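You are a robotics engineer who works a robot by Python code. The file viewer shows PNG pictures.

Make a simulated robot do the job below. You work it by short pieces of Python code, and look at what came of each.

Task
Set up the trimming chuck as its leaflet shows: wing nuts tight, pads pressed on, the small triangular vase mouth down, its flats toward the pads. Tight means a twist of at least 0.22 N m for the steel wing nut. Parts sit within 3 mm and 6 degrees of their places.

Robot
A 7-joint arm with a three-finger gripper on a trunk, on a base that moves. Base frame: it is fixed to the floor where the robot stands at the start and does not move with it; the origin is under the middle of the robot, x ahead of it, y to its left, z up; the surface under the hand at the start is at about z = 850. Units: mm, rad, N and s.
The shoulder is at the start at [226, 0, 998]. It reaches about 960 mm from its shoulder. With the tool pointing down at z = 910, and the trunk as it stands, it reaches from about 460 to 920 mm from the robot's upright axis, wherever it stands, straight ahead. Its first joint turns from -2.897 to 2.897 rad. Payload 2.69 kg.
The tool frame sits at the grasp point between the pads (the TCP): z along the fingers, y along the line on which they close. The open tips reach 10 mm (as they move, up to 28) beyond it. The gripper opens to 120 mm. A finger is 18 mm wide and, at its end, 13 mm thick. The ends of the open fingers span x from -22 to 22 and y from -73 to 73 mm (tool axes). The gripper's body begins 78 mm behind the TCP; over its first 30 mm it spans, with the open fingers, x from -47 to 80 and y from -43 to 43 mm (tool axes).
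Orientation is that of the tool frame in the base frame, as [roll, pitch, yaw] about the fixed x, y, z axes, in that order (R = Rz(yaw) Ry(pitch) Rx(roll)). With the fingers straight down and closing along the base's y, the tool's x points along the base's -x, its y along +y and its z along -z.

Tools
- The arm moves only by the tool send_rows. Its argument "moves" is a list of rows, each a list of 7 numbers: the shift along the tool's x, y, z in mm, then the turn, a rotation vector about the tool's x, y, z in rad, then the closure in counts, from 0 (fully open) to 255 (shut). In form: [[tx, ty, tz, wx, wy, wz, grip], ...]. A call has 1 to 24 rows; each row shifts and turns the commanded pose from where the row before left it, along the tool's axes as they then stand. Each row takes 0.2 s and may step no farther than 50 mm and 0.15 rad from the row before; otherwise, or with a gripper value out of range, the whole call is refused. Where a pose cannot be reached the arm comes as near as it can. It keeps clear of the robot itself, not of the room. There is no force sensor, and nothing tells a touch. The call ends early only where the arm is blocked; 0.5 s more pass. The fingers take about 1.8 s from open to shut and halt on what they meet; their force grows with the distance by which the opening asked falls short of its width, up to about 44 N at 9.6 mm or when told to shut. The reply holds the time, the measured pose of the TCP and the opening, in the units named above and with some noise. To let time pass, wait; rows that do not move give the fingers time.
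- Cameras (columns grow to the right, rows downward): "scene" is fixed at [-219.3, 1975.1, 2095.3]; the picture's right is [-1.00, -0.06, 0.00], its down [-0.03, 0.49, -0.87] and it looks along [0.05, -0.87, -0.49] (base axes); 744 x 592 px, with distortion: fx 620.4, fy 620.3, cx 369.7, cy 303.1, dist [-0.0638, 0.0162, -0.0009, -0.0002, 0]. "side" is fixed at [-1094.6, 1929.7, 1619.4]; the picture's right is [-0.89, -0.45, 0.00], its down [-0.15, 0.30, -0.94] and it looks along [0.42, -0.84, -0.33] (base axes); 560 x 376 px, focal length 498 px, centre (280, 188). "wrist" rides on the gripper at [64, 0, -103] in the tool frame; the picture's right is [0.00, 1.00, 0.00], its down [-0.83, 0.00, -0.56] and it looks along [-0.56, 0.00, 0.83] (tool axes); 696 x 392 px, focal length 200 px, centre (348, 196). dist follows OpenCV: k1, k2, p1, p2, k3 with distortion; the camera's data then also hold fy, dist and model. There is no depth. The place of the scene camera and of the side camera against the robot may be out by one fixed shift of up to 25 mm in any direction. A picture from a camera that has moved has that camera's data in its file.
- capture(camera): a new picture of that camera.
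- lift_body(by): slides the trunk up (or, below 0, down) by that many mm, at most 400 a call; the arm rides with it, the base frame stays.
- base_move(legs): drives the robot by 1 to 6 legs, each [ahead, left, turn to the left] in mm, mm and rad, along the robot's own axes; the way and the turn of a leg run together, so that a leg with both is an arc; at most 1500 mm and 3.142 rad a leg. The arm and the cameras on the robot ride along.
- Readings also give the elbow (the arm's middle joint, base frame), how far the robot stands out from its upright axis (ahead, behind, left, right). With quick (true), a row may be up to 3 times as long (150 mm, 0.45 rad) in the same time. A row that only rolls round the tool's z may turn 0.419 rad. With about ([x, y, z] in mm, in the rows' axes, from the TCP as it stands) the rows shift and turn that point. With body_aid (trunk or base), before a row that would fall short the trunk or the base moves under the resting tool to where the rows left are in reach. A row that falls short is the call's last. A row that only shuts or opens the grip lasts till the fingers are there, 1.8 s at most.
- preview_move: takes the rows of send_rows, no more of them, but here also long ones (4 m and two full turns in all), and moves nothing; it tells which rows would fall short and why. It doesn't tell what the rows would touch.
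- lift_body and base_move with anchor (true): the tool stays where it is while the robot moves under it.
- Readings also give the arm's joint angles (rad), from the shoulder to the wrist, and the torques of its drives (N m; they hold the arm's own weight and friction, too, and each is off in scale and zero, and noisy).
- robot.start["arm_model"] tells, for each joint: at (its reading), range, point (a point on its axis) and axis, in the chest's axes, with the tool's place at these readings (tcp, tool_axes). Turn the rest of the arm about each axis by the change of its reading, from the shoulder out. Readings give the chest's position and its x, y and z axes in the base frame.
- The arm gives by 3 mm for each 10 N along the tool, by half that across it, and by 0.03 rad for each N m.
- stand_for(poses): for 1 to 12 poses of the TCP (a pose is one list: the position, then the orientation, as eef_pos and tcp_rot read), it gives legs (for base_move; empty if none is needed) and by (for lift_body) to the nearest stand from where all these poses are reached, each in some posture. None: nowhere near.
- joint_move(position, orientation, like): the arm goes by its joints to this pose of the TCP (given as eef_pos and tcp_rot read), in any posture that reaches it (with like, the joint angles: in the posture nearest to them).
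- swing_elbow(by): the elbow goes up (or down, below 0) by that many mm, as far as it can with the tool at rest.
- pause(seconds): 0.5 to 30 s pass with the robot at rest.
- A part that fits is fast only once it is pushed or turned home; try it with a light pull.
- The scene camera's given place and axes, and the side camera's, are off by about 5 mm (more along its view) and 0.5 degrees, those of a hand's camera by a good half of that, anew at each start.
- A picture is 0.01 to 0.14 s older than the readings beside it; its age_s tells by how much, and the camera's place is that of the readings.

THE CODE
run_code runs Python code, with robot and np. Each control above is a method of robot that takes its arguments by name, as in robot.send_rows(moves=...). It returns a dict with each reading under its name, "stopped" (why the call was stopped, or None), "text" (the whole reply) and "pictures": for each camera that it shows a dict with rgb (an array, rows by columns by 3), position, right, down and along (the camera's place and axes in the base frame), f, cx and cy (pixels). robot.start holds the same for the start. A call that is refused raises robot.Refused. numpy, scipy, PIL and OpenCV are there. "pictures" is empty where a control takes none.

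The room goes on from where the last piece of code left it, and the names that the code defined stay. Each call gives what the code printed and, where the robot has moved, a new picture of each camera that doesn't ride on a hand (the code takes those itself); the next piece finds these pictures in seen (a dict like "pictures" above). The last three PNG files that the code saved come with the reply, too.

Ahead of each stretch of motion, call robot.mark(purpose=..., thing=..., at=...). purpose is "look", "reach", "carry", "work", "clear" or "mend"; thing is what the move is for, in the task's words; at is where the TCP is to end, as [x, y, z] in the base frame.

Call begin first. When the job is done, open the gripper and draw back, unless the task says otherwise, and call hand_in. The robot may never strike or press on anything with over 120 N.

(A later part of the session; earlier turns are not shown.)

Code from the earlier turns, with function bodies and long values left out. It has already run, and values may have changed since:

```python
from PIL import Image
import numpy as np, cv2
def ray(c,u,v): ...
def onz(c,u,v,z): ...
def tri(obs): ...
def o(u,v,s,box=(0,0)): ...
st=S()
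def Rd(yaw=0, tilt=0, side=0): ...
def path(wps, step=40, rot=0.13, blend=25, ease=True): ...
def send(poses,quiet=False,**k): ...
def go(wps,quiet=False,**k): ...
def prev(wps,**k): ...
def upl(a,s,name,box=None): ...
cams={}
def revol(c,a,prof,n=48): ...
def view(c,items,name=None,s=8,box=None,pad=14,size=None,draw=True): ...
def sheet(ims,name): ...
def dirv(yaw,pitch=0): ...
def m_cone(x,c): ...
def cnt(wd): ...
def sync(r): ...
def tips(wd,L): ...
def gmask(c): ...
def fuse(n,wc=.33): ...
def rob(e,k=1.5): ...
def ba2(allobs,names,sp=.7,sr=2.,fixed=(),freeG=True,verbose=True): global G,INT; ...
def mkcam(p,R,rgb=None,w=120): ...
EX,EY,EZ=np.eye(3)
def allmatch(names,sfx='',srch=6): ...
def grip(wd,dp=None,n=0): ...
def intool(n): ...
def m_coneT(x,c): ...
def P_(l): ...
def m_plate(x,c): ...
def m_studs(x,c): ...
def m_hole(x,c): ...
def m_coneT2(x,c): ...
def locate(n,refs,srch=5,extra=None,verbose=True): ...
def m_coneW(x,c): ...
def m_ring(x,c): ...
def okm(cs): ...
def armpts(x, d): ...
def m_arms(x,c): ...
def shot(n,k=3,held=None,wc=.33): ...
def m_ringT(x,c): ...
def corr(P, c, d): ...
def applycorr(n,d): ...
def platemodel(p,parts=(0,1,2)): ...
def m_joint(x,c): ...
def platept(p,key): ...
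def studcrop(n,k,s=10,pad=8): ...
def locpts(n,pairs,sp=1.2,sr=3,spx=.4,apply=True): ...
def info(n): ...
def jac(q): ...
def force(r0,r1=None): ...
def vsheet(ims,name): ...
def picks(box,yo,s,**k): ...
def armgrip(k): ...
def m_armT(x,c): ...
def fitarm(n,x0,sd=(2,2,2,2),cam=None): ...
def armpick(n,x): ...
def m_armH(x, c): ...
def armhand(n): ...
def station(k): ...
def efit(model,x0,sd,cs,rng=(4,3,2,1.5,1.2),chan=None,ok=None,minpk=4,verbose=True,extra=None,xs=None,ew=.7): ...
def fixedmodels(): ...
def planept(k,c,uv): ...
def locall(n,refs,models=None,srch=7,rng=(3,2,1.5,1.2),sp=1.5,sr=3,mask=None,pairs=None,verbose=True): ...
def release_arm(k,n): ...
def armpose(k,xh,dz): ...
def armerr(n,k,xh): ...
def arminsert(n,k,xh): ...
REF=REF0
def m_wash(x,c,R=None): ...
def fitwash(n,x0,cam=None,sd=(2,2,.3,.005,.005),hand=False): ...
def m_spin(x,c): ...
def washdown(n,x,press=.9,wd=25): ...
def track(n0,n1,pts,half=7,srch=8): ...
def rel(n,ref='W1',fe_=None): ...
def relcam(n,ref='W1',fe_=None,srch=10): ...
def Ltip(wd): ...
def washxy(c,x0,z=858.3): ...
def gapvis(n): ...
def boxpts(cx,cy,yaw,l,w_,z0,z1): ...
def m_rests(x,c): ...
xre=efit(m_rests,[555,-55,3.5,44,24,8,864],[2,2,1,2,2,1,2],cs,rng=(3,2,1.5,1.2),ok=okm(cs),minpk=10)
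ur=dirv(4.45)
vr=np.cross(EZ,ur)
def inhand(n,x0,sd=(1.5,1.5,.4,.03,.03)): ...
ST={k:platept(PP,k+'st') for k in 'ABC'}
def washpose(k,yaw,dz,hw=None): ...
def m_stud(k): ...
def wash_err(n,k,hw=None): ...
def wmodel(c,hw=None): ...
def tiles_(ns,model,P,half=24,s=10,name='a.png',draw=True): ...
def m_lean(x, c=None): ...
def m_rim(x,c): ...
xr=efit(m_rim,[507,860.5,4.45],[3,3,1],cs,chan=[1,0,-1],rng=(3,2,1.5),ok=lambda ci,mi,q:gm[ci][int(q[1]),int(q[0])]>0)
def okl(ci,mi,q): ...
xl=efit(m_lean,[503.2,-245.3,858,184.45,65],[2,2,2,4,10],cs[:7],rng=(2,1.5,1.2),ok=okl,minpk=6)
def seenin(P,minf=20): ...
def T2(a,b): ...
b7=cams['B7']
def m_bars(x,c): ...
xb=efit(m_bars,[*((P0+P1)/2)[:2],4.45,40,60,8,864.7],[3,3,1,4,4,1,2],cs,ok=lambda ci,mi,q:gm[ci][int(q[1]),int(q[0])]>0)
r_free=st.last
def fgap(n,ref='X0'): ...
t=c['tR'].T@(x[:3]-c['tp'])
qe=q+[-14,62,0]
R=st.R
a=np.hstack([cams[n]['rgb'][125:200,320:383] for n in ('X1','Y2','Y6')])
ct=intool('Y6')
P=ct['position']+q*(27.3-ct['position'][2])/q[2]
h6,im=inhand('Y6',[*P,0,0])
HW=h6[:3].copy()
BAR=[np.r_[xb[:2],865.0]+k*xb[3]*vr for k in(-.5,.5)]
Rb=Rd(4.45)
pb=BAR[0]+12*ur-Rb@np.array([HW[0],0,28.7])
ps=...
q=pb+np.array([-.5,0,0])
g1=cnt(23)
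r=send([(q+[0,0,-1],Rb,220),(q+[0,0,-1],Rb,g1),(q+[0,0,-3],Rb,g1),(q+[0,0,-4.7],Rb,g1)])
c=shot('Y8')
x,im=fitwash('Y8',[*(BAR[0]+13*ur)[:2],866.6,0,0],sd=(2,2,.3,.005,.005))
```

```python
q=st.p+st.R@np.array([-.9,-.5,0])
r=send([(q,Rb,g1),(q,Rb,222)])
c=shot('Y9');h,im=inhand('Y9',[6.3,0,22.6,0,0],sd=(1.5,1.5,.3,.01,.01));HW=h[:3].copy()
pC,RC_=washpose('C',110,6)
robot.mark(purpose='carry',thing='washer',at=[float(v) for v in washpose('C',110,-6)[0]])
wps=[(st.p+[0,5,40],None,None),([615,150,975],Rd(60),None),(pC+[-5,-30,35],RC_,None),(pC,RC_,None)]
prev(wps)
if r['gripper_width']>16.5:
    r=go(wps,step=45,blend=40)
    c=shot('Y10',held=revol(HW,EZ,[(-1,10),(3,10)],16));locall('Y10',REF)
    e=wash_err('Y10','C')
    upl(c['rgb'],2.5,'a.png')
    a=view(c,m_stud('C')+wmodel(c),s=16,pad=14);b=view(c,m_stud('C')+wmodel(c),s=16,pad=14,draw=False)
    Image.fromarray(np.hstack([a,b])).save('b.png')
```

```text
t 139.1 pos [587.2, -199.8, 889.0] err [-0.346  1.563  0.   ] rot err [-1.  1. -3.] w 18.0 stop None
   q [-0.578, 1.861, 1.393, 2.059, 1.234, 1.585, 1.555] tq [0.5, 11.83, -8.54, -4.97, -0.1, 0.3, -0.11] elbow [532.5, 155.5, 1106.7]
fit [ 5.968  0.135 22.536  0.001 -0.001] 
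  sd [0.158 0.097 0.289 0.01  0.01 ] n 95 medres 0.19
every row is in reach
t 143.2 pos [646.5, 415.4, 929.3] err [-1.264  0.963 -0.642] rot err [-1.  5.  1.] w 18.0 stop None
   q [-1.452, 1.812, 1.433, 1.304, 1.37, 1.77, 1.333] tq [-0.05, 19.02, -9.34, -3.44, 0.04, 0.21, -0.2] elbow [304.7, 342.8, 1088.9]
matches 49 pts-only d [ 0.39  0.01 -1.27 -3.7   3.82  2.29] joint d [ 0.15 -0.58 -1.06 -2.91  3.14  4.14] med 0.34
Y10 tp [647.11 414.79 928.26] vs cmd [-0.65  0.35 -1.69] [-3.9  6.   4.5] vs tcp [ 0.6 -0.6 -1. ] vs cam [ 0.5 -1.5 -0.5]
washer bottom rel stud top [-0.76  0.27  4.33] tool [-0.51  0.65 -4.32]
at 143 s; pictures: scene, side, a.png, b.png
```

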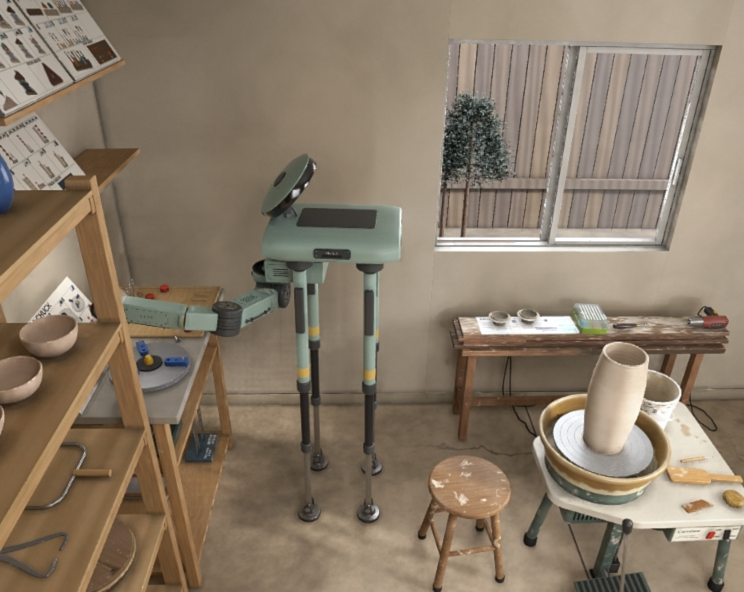

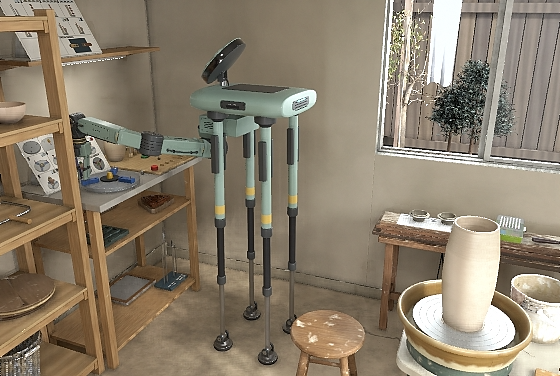

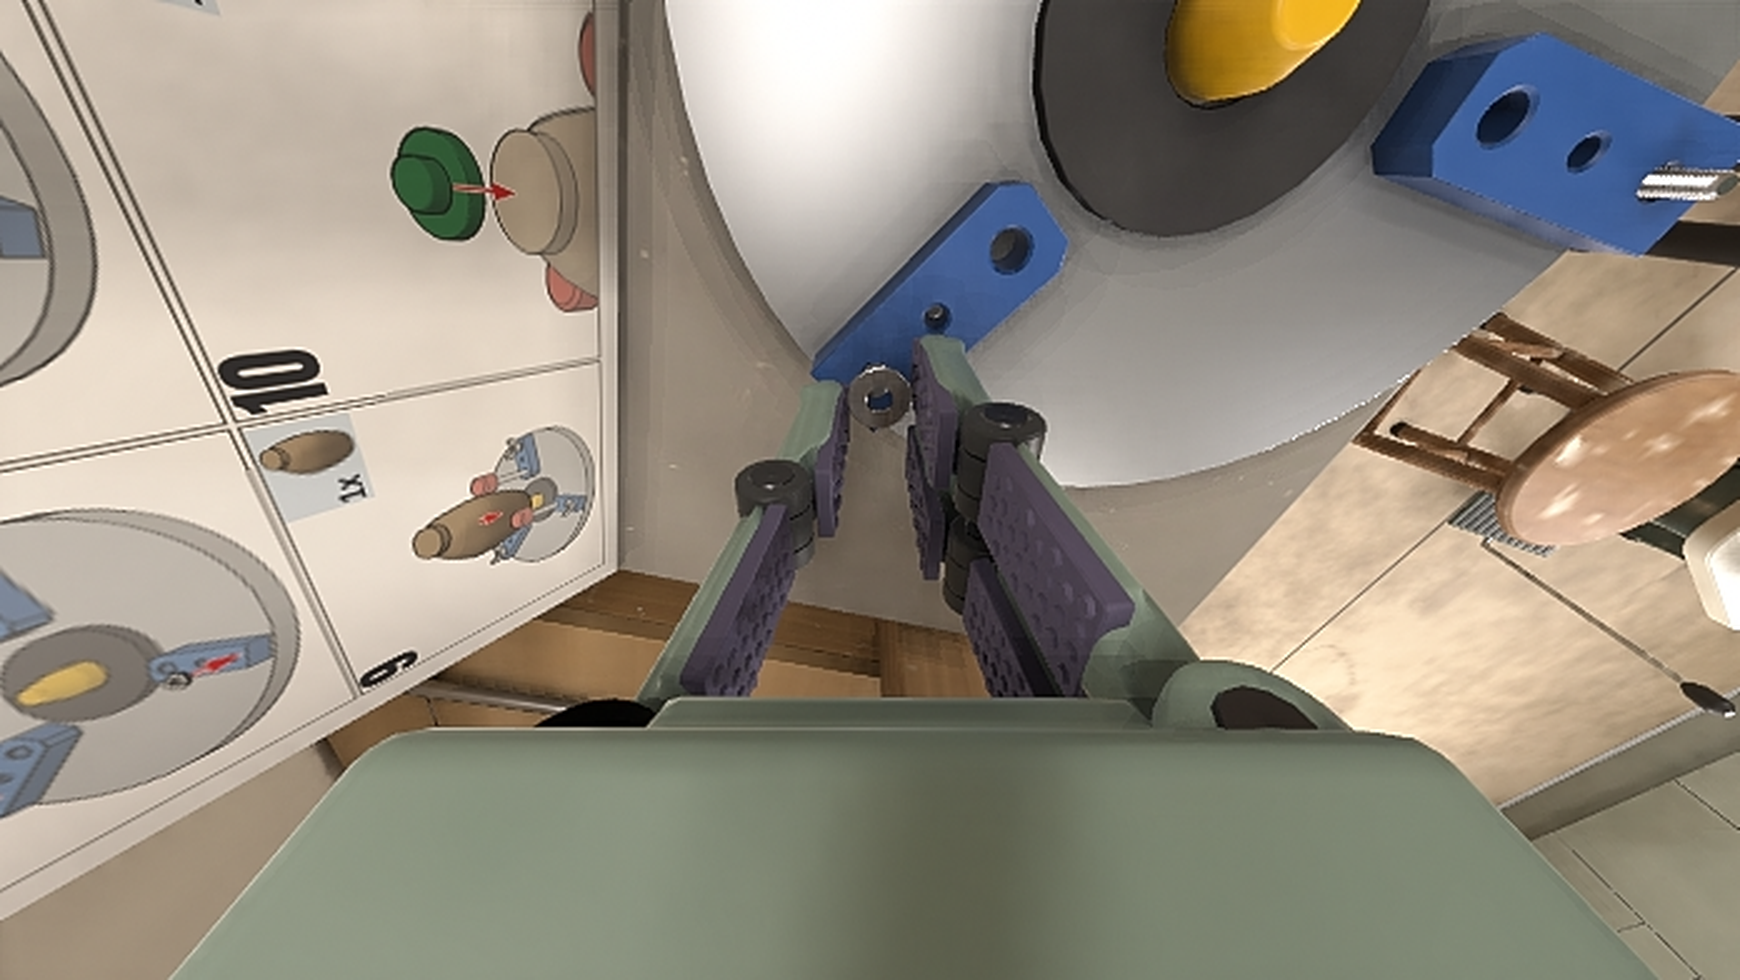

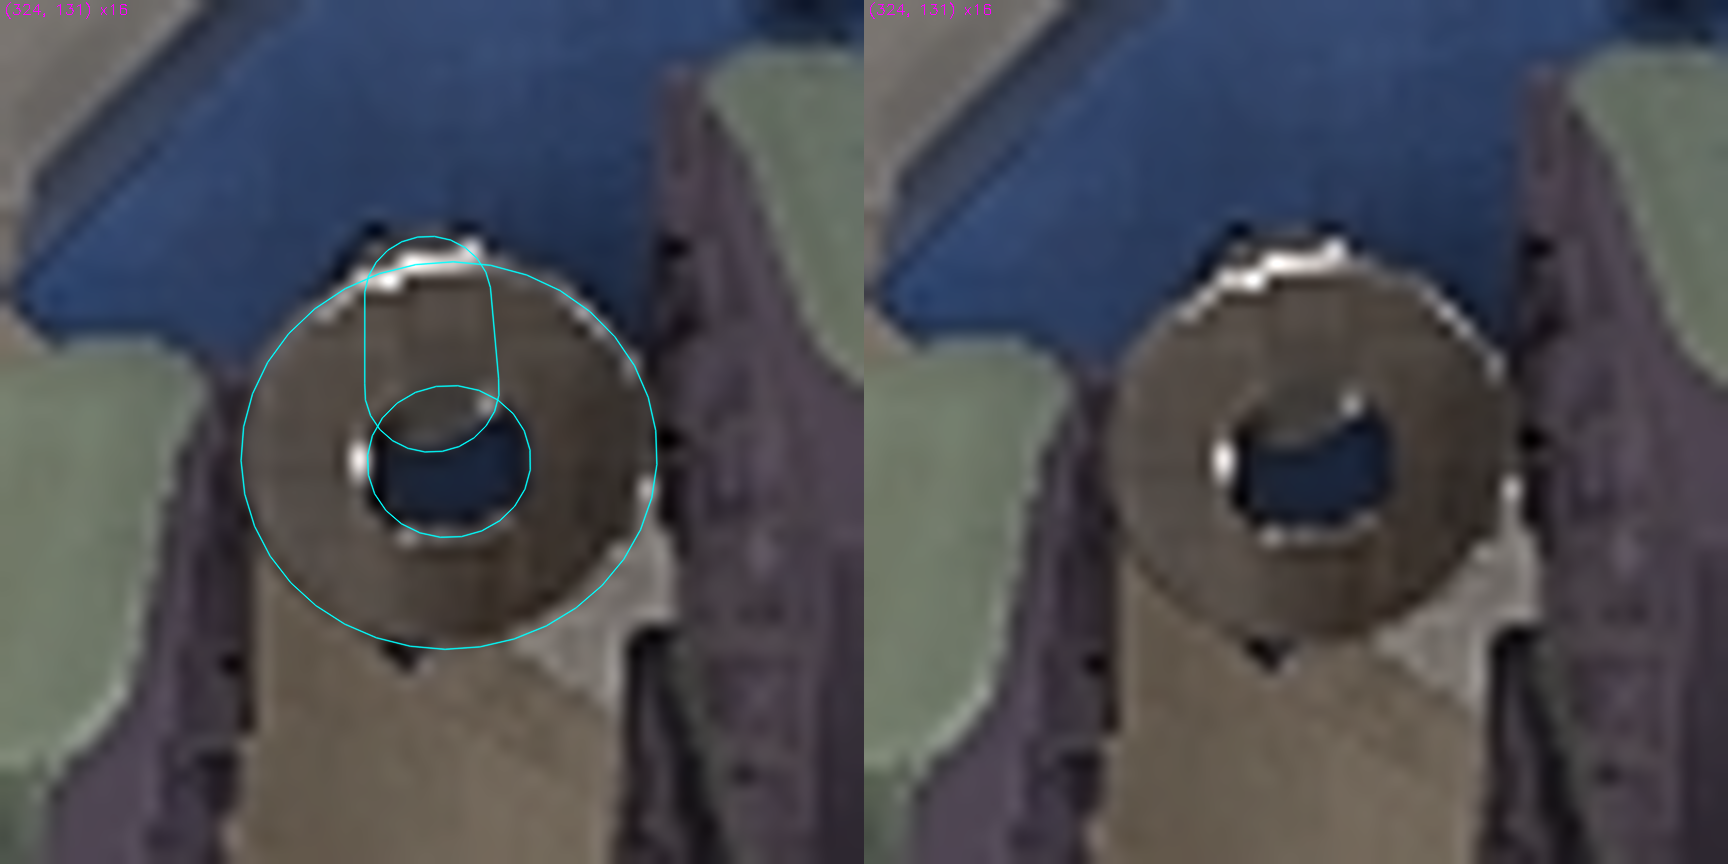

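```python
r_free=st.last
q=st.p+st.R@np.array([.65,-.85,0])
r=send([(q+[0,0,-1.5],st.R,222),(q+[0,0,-4],st.R,222),(q+[0,0,-7],st.R,222),(q+[0,0,-10],st.R,222)])
force(r_free)
c=shot('Y11',held=revol(HW,EZ,[(-1,10),(3,10)],16));locall('Y11',REF)
e=wash_err('Y11','C')
a=view(c,m_stud('C')+wmodel(c),s=16,pad=14);b=view(c,m_stud('C')+wmodel(c),s=16,pad=14,draw=False)
Image.fromarray(np.hstack([a,b])).save('b.png')
```

```text
t 144.5 pos [649.4, 414.8, 920.2] err [0.615 0.683 0.258] rot err [ 2.  4. -1.] w 17.7 stop None
   q [-1.449, 1.801, 1.442, 1.311, 1.379, 1.754, 1.328] tq [0.52, 17.83, -8.12, -2.8, -0.03, 0.08, -0.19] elbow [304.2, 341.9, 1084.1]
  force on hand [-0.6  0.5  3.4] dtq [ 0.57 -1.19  1.22  0.64 -0.07 -0.13  0.01]
matches 47 pts-only d [ 1.63 -0.68  0.48 -2.34  2.16  0.37] joint d [ 1.39 -1.27  0.5  -0.82  0.35  2.25] med 0.31
Y11 tp [650.56 413.31 920.53] vs cmd [ 1.77 -0.8   0.59] [-0.2  2.8  1.9] vs tcp [ 1.2 -1.5  0.3] vs cam [ 1.2 -1.5  0.6]
washer bottom rel stud top [ 2.74 -1.12 -3.41] tool [ 2.   -2.2   3.41]
at 144 s; pictures: scene, side, b.png
```

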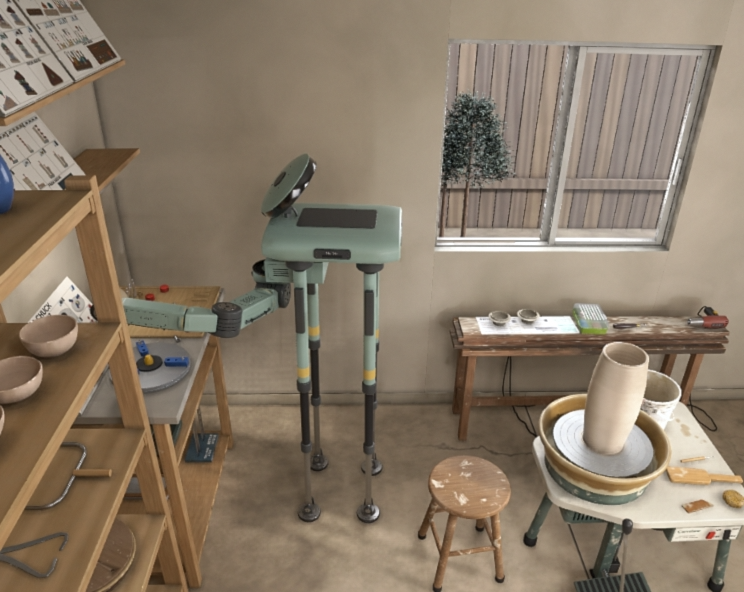

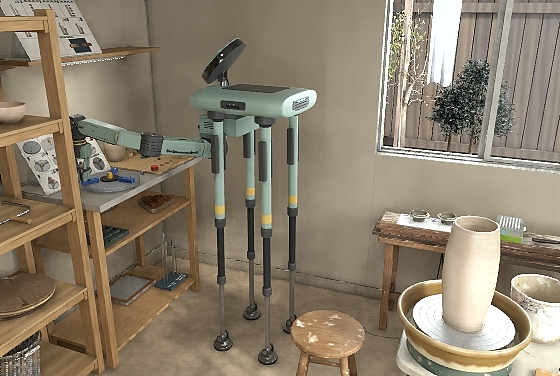

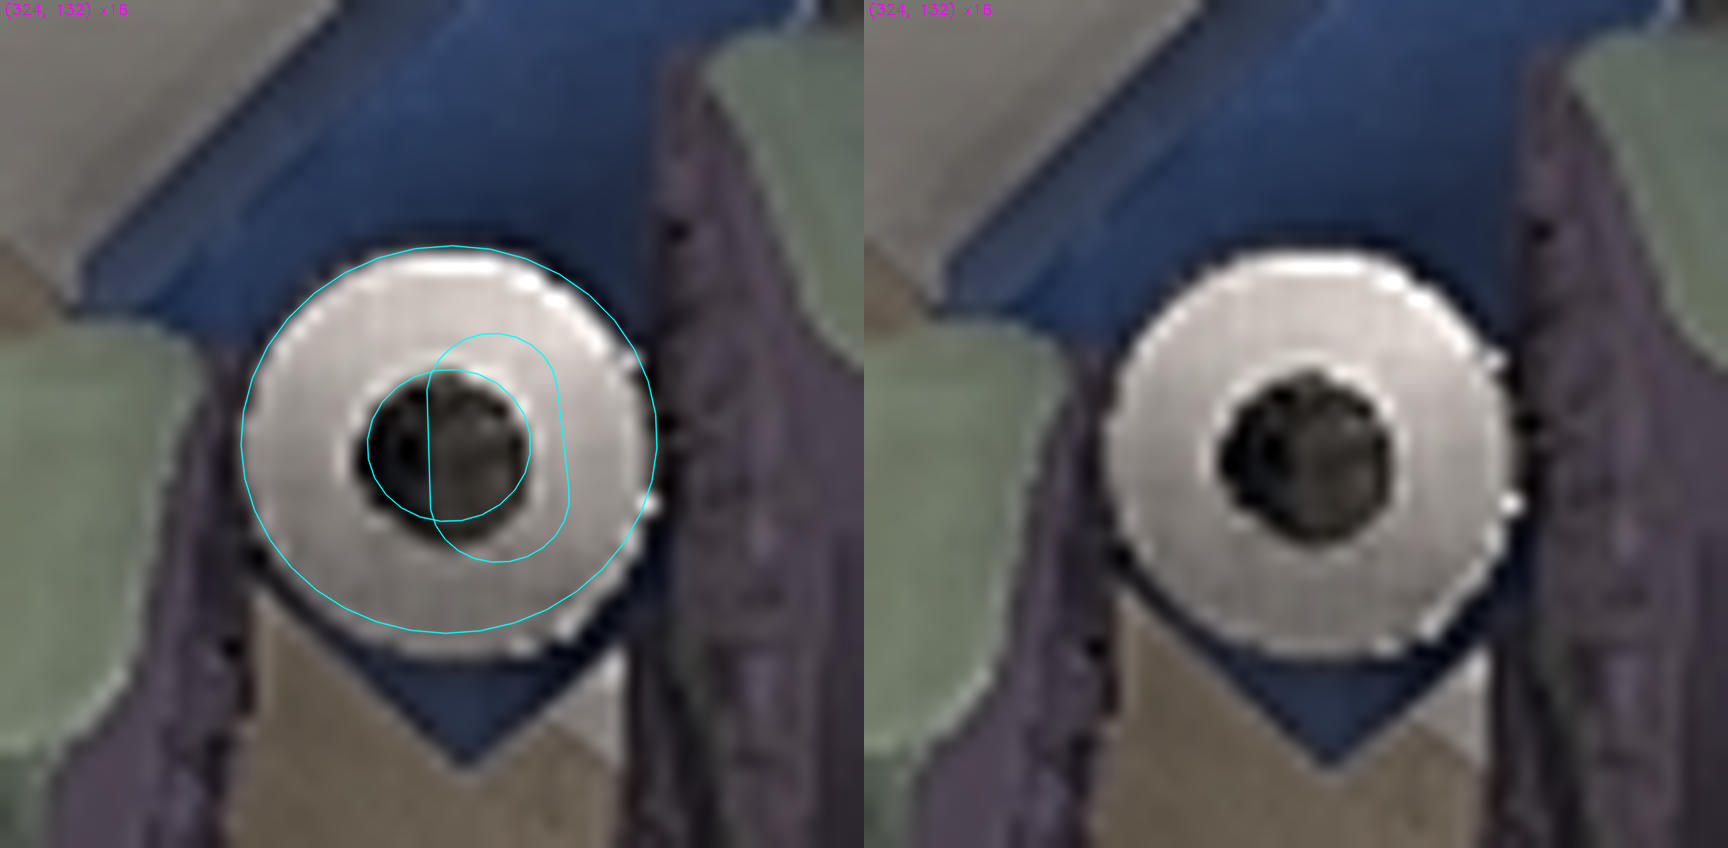

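```python
FM=fixedmodels()
ims=[view(cams[n],FM+m_stud('C'),s=7,box=(310,60,445,190)) for n in ('Y10','Y11')]
Image.fromarray(np.hstack(ims)).save('a.png')
h,im=inhand('Y11',[6,0,22.5,-.3,0],sd=(1.5,1,1,.3,.1));Image.fromarray(im).save('b.png')
```

```text
fit [ 5.325  0.09  22.055  0.123 -0.074] 
  sd [0.346 0.115 0.855 0.067 0.072] n 96 medres 0.18
at 144 s; pictures: a.png, b.png
```

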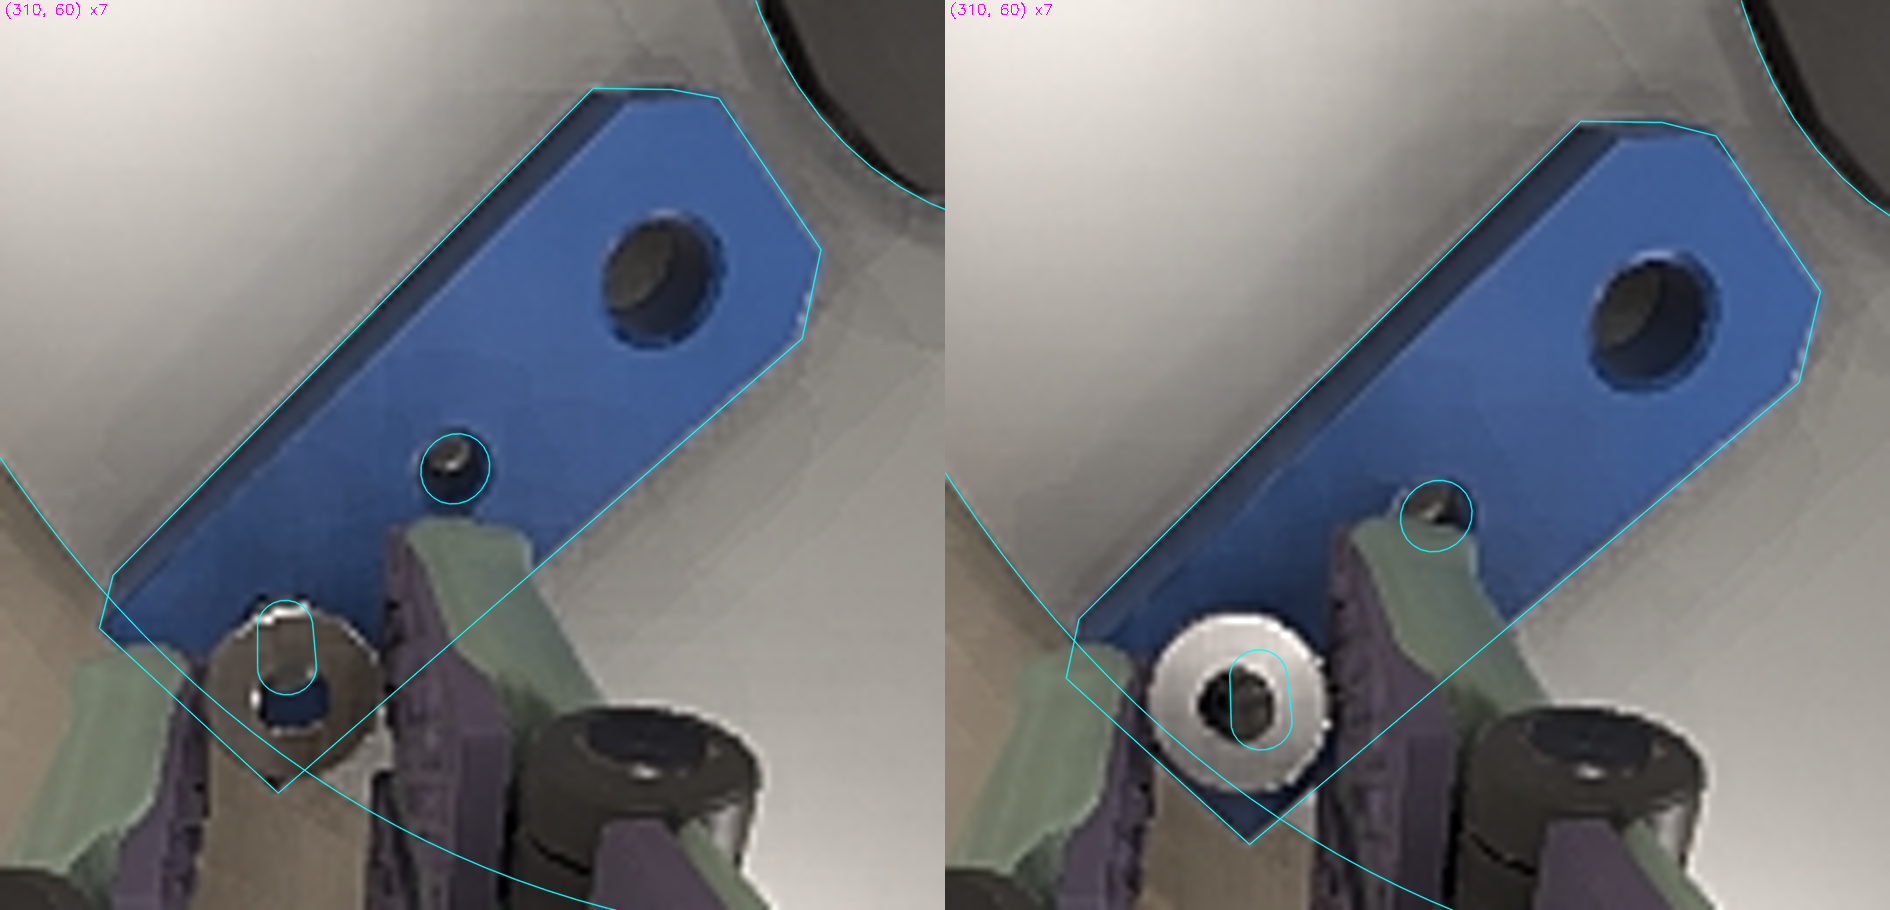

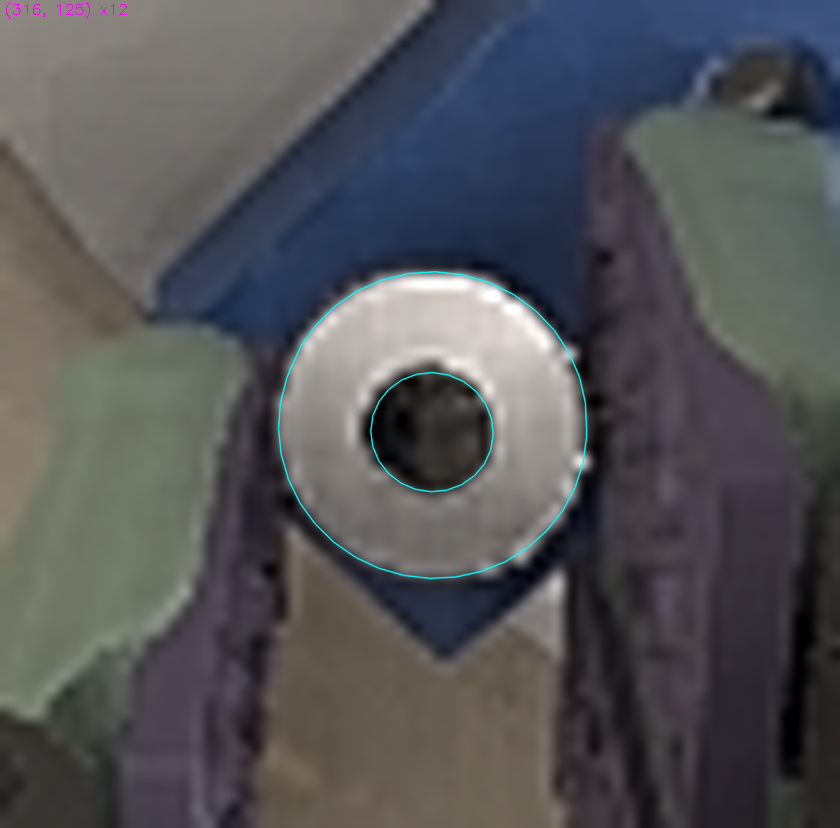

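```python
robot.mark(purpose='mend',thing='washer',at=[float(v) for v in st.p+[-2,1,-3]])
d=st.R@np.array([-1.7,1.9,0])
r=send([(st.p+[0,0,2.5]+d*.3,st.R,222),(st.p+[0,0,4.3]+d,st.R,222)])
c=shot('Y12',held=revol(HW,EZ,[(-4,10),(5,10)],16));locall('Y12',REF)
h,im=inhand('Y12',h,sd=(1.5,1,1,.3,.1))
e=wash_err('Y12','C',h[:3])
a=view(c,m_stud('C')+wmodel(c,h[:3]),s=16,pad=14);b=view(c,m_stud('C')+wmodel(c,h[:3]),s=16,pad=14,draw=False)
Image.fromarray(np.hstack([a,b])).save('b.png');print(r['text'])
```

```text
t 145.1 pos [648.3, 417.3, 924.8] err [1.882 2.235 0.558] rot err [1. 6. 1.] w 17.7 stop None
   q [-1.45, 1.806, 1.438, 1.304, 1.375, 1.761, 1.335] tq [0.58, 18.51, -9.23, -3.66, -0.09, 0.37, -0.14] elbow [305.2, 343.4, 1086.6]
matches 46 pts-only d [ 1.61 -0.91 -1.2  -0.82  1.46  0.84] joint d [ 1.38 -1.5  -1.07  0.24  0.44  2.88] med 0.32
Y12 tp [648.99 415.   923.39] vs cmd [ 2.57 -0.06 -0.86] [-0.1  3.7  3.1] vs tcp [ 0.7 -2.3 -1.4] vs cam [ 0.9 -2.1 -1. ]
fit [ 5.206 -0.001 22.117  0.192 -0.088] 
  sd [0.327 0.111 0.801 0.084 0.079] n 96 medres 0.17
washer bottom rel stud top [ 1.03  1.33 -0.14] tool [-0.89 -1.42  0.14]
clock: 145.1
eef_pos: [648.3, 417.3, 924.8]
tcp_rot: [3.136, 0.003, -1.221]
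gripper_width: 17.7
joint angles: [-1.45, 1.806, 1.438, 1.304, 1.375, 1.761, 1.335]
joint torques: [0.58, 18.51, -9.23, -3.66, -0.09, 0.37, -0.14]
elbow: [305.2, 343.4, 1086.6]
joints allow a turn about the tool's z of: [1.571, -3.316]
trunk travel left (down, up): [-575.0, 38.0]
robot x, y, heading: [-1.7, 0.5, 0.001]
stands out: [697.0, 306.0, 466.0, 306.0]
chest position: [126.5, 0.0, 996.8]
chest axes: [[1.0, 0.0, 0.0], [0.0, 1.0, -0.0001], [0.0, 0.0001, 1.0]]
at 145 s; pictures: scene, side, b.png
```

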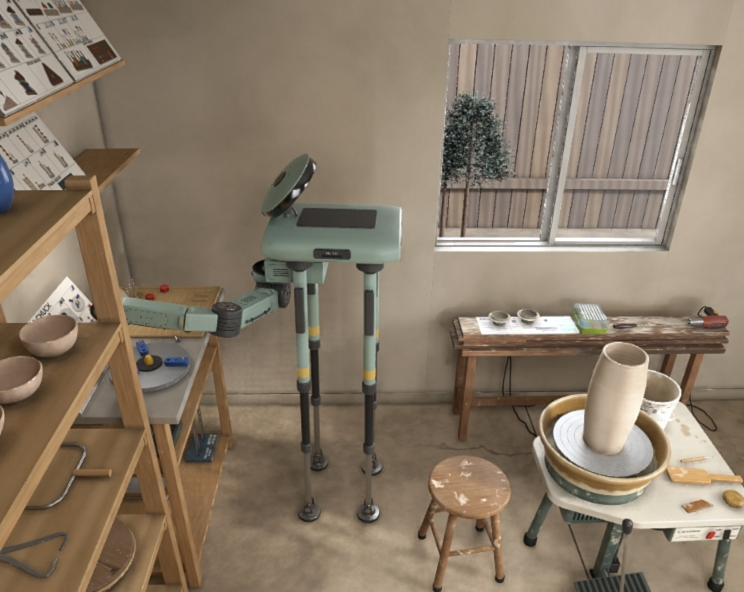

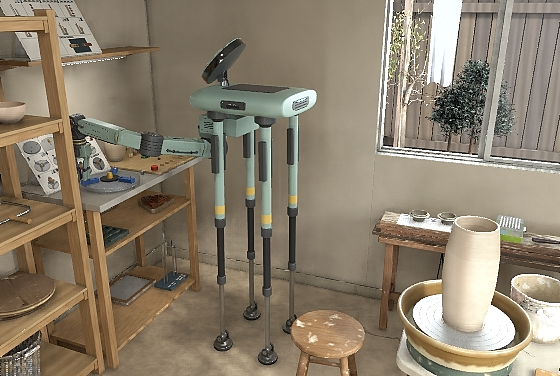

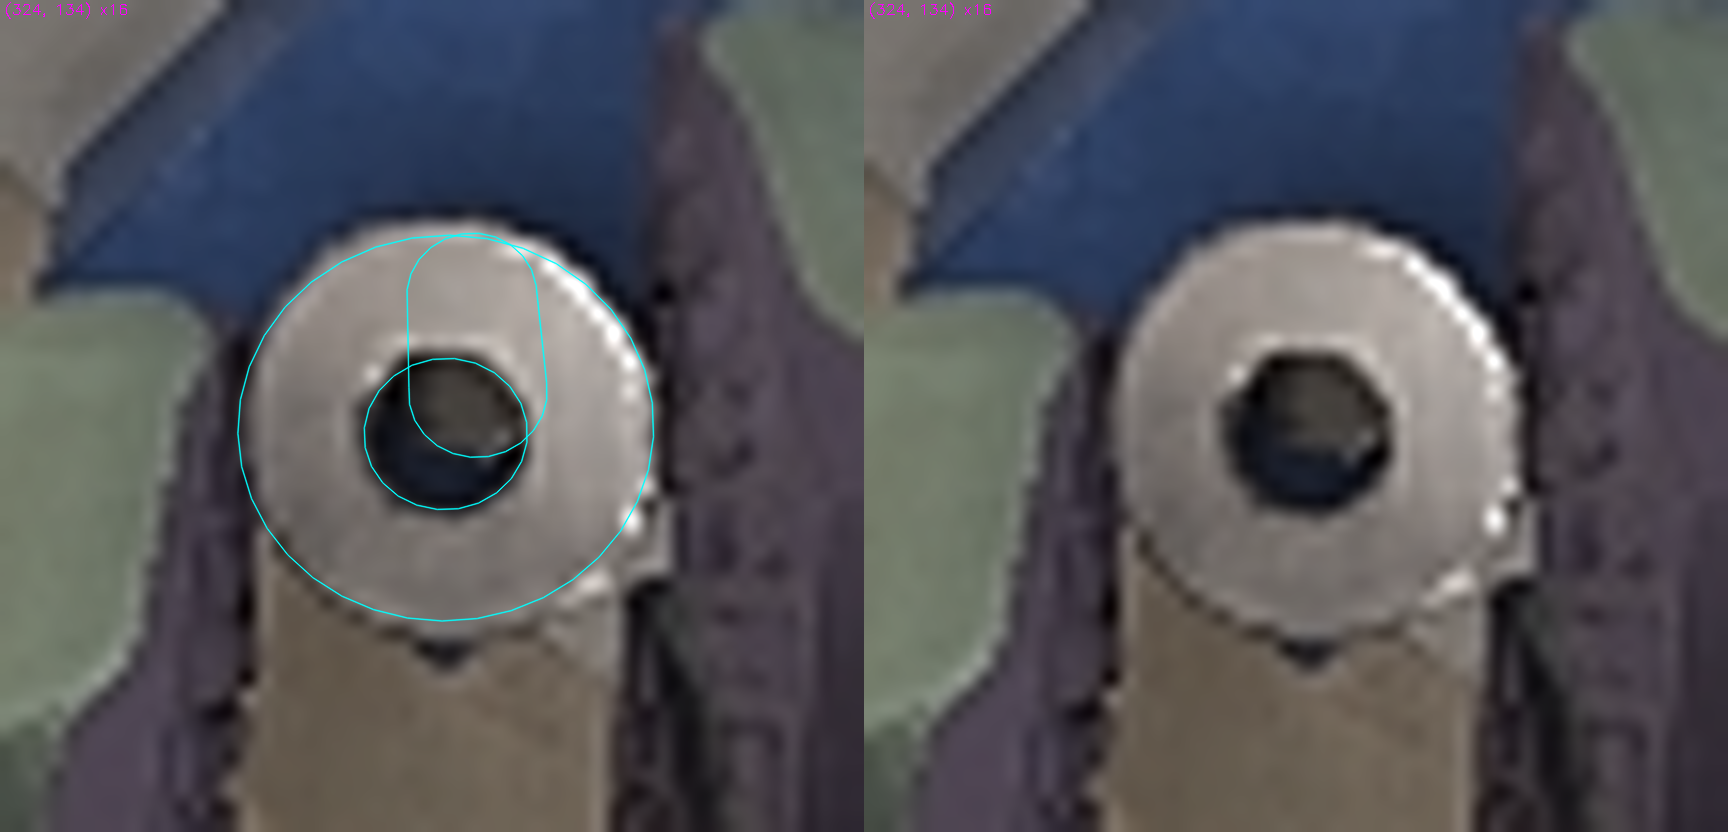

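```python
r_free=st.last
q=st.p+st.R@np.array([.6,1.1,0])
r=send([(q,st.R,222),(q+[0,0,-1.5],st.R,222),(q+[0,0,-3.5],st.R,222)])
force(r_free)
c=shot('Y13',held=revol(HW,EZ,[(-4,10),(5,10)],16));locall('Y13',REF)
h,im=inhand('Y13',h,sd=(1.5,1,1,.3,.1))
e=wash_err('Y13','C',h[:3])
a=view(c,m_stud('C')+wmodel(c,h[:3]),s=16,pad=14);b=view(c,m_stud('C')+wmodel(c,h[:3]),s=16,pad=14,draw=False)
Image.fromarray(np.hstack([a,b])).save('b.png')
```

```text
t 146.1 pos [647.0, 415.7, 920.0] err [ 1.41   1.575 -0.742] rot err [ 1.  6. -1.] w 17.7 stop None
   q [-1.457, 1.803, 1.44, 1.318, 1.379, 1.756, 1.33] tq [0.16, 18.08, -8.7, -3.87, -0.09, 0.24, -0.11] elbow [298.4, 343.0, 1084.8]
  force on hand [-0.3 -0.4  1.3] dtq [-0.42 -0.43  0.53 -0.21  0.   -0.13  0.03]
matches 47 pts-only d [ 1.78 -0.89  0.45 -2.54  2.39  0.67] joint d [ 1.57 -1.52  0.41 -0.73  0.37  2.97] med 0.32
Y13 tp [647.77 414.12 920.74] vs cmd [ 2.18 -0.01 -0.  ] [-0.2  3.   2.4] vs tcp [ 0.8 -1.6  0.7] vs cam [ 1.8 -3.   0.5]
fit [ 5.209  0.011 22.124  0.235 -0.09 ] 
  sd [0.32  0.113 0.781 0.1   0.082] n 96 medres 0.18
washer bottom rel stud top [-0.19  0.43 -2.8 ] tool [-0.47  0.02  2.8 ]
at 146 s; pictures: scene, side, b.png
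```

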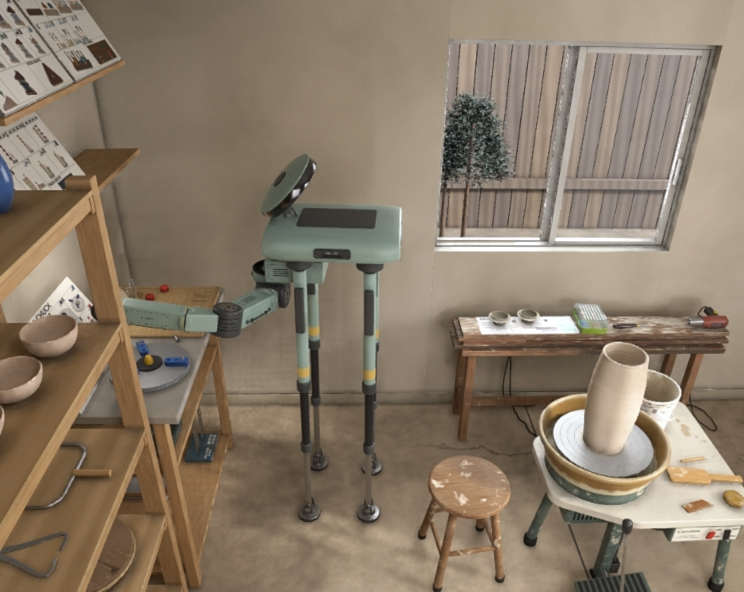

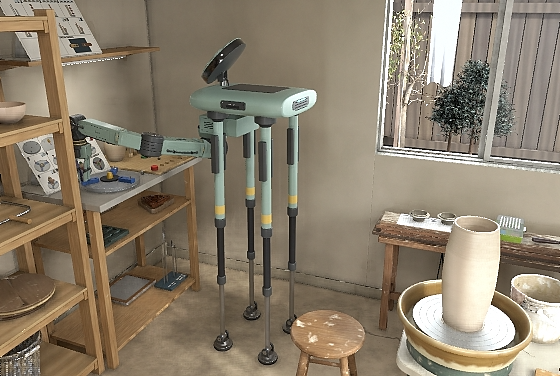

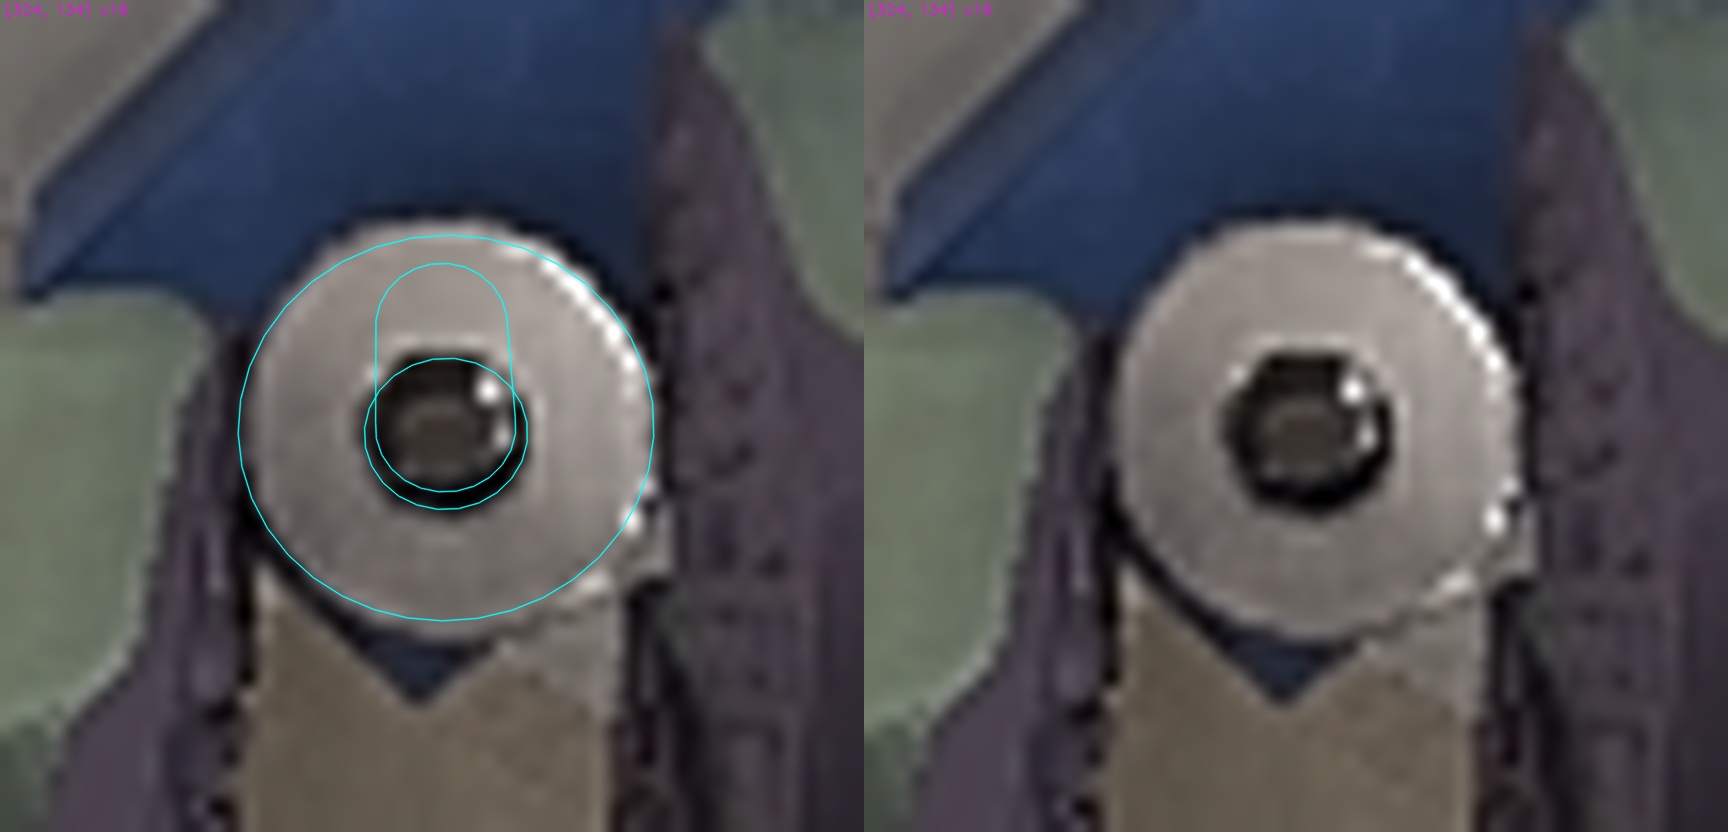

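```python
robot.mark(purpose='clear',thing='washer',at=[float(v) for v in st.p+[0,0,15]])
q=st.p+[0,0,-3];g1=cnt(26)
r=send([(q,st.R,222),(q,st.R,g1),(q+[0,0,5],st.R,g1),(q+[0,0,18],st.R,g1)])
c=shot('Y14');locall('Y14',REF)
x,im=fitwash('Y14',[*ST['C'][:2],889.3,0,0],sd=(1,1,1,.1,.1));print(x[:3]-ST['C'])
Image.fromarray(im).save('b.png')
```

```text
t 147.6 pos [646.7, 414.2, 935.7] err [ 1.11   0.075 -0.042] rot err [ 2.  4. -1.] w 25.7 stop None
   q [-1.452, 1.822, 1.426, 1.3, 1.365, 1.777, 1.333] tq [0.39, 17.91, -8.51, -3.0, -0.04, 0.19, -0.07] elbow [301.4, 341.1, 1092.1]
matches 57 pts-only d [ 1.45 -0.52  0.53 -1.85  2.    0.82] joint d [ 1.19 -1.13  0.4  -0.02 -0.42  2.59] med 0.34
Y14 tp [647.35 413.31 935.75] vs cmd [ 1.76 -0.82  0.01] [0.8 2.4 2.3] vs tcp [ 0.7 -0.9  0.1] vs cam [ 1.2 -1.7  1.1]
fit [649.343 409.583 889.481   0.024   0.028] 
  sd [0.164 0.295 0.839 0.065 0.049] n 97 medres 0.18
[ -0.336   0.799 -10.325]
at 148 s; pictures: scene, side, b.png
```

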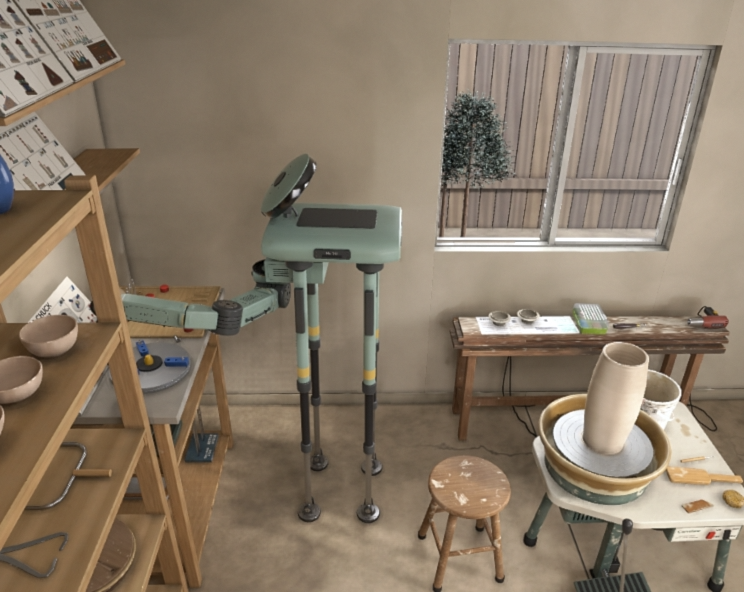

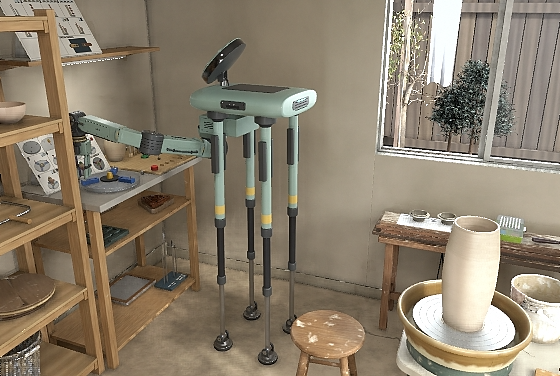

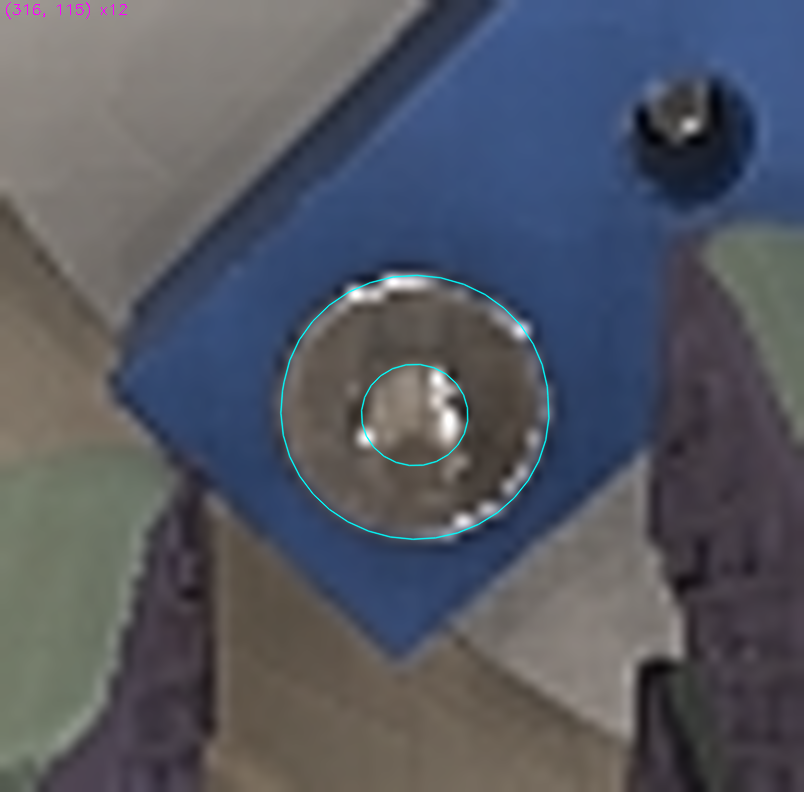

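```python
R3=Rd(94.5);p3=np.array([500.6,-245.8,0])-R3@np.array([6,0,0]);p3[2]=906
wps=[([640,390,965],None,None),([520,-150,965],R3,cnt(28)),(p3+[0,0,20],None,None),(p3,None,None)]
prev(wps)
robot.mark(purpose='reach',thing='washer',at=[float(p3[0]),float(p3[1]),890.])
r=go(wps,step=45,blend=50)
c=shot('Z0');locall('Z0',[],models=m_bars(xb,None)+m_rests(xre,None))
upl(c['rgb'],2.5,'a.png')
L=m_lean(xl,c)+m_rim(xr,None)
a=view(c,L,s=12,box=(305,105,385,205));b=view(c,L,s=12,box=(305,105,385,205),draw=False)
Image.fromarray(np.hstack([a,b])).save('b.png')
```

```text
every row is in reach
t 151.4 pos [497.5, -240.0, 904.6] err [-2.629 -0.182 -1.4  ] rot err [-1.  4. -2.] w 28.1 stop None
   q [-0.459, 1.892, 1.312, 2.203, 1.157, 1.576, -0.295] tq [0.03, 10.73, -8.48, -5.02, -0.04, 0.1, -0.08] elbow [544.9, 115.9, 1123.1]
matches 0 pts-only d [0. 0. 0. 0. 0. 0.] joint d [ 0.15 -1.68 -1.37 -0.65  0.44 -0.61] med None
Z0 tp [ 498.99 -240.88  903.66] vs cmd [-1.14 -1.07 -2.34] [-2.6  3.2 -1.3] vs tcp [ 1.5 -0.9 -0.9] vs cam [ 0.1 -3.1 -0.8]
at 151 s; pictures: scene, side, a.png, b.png
```

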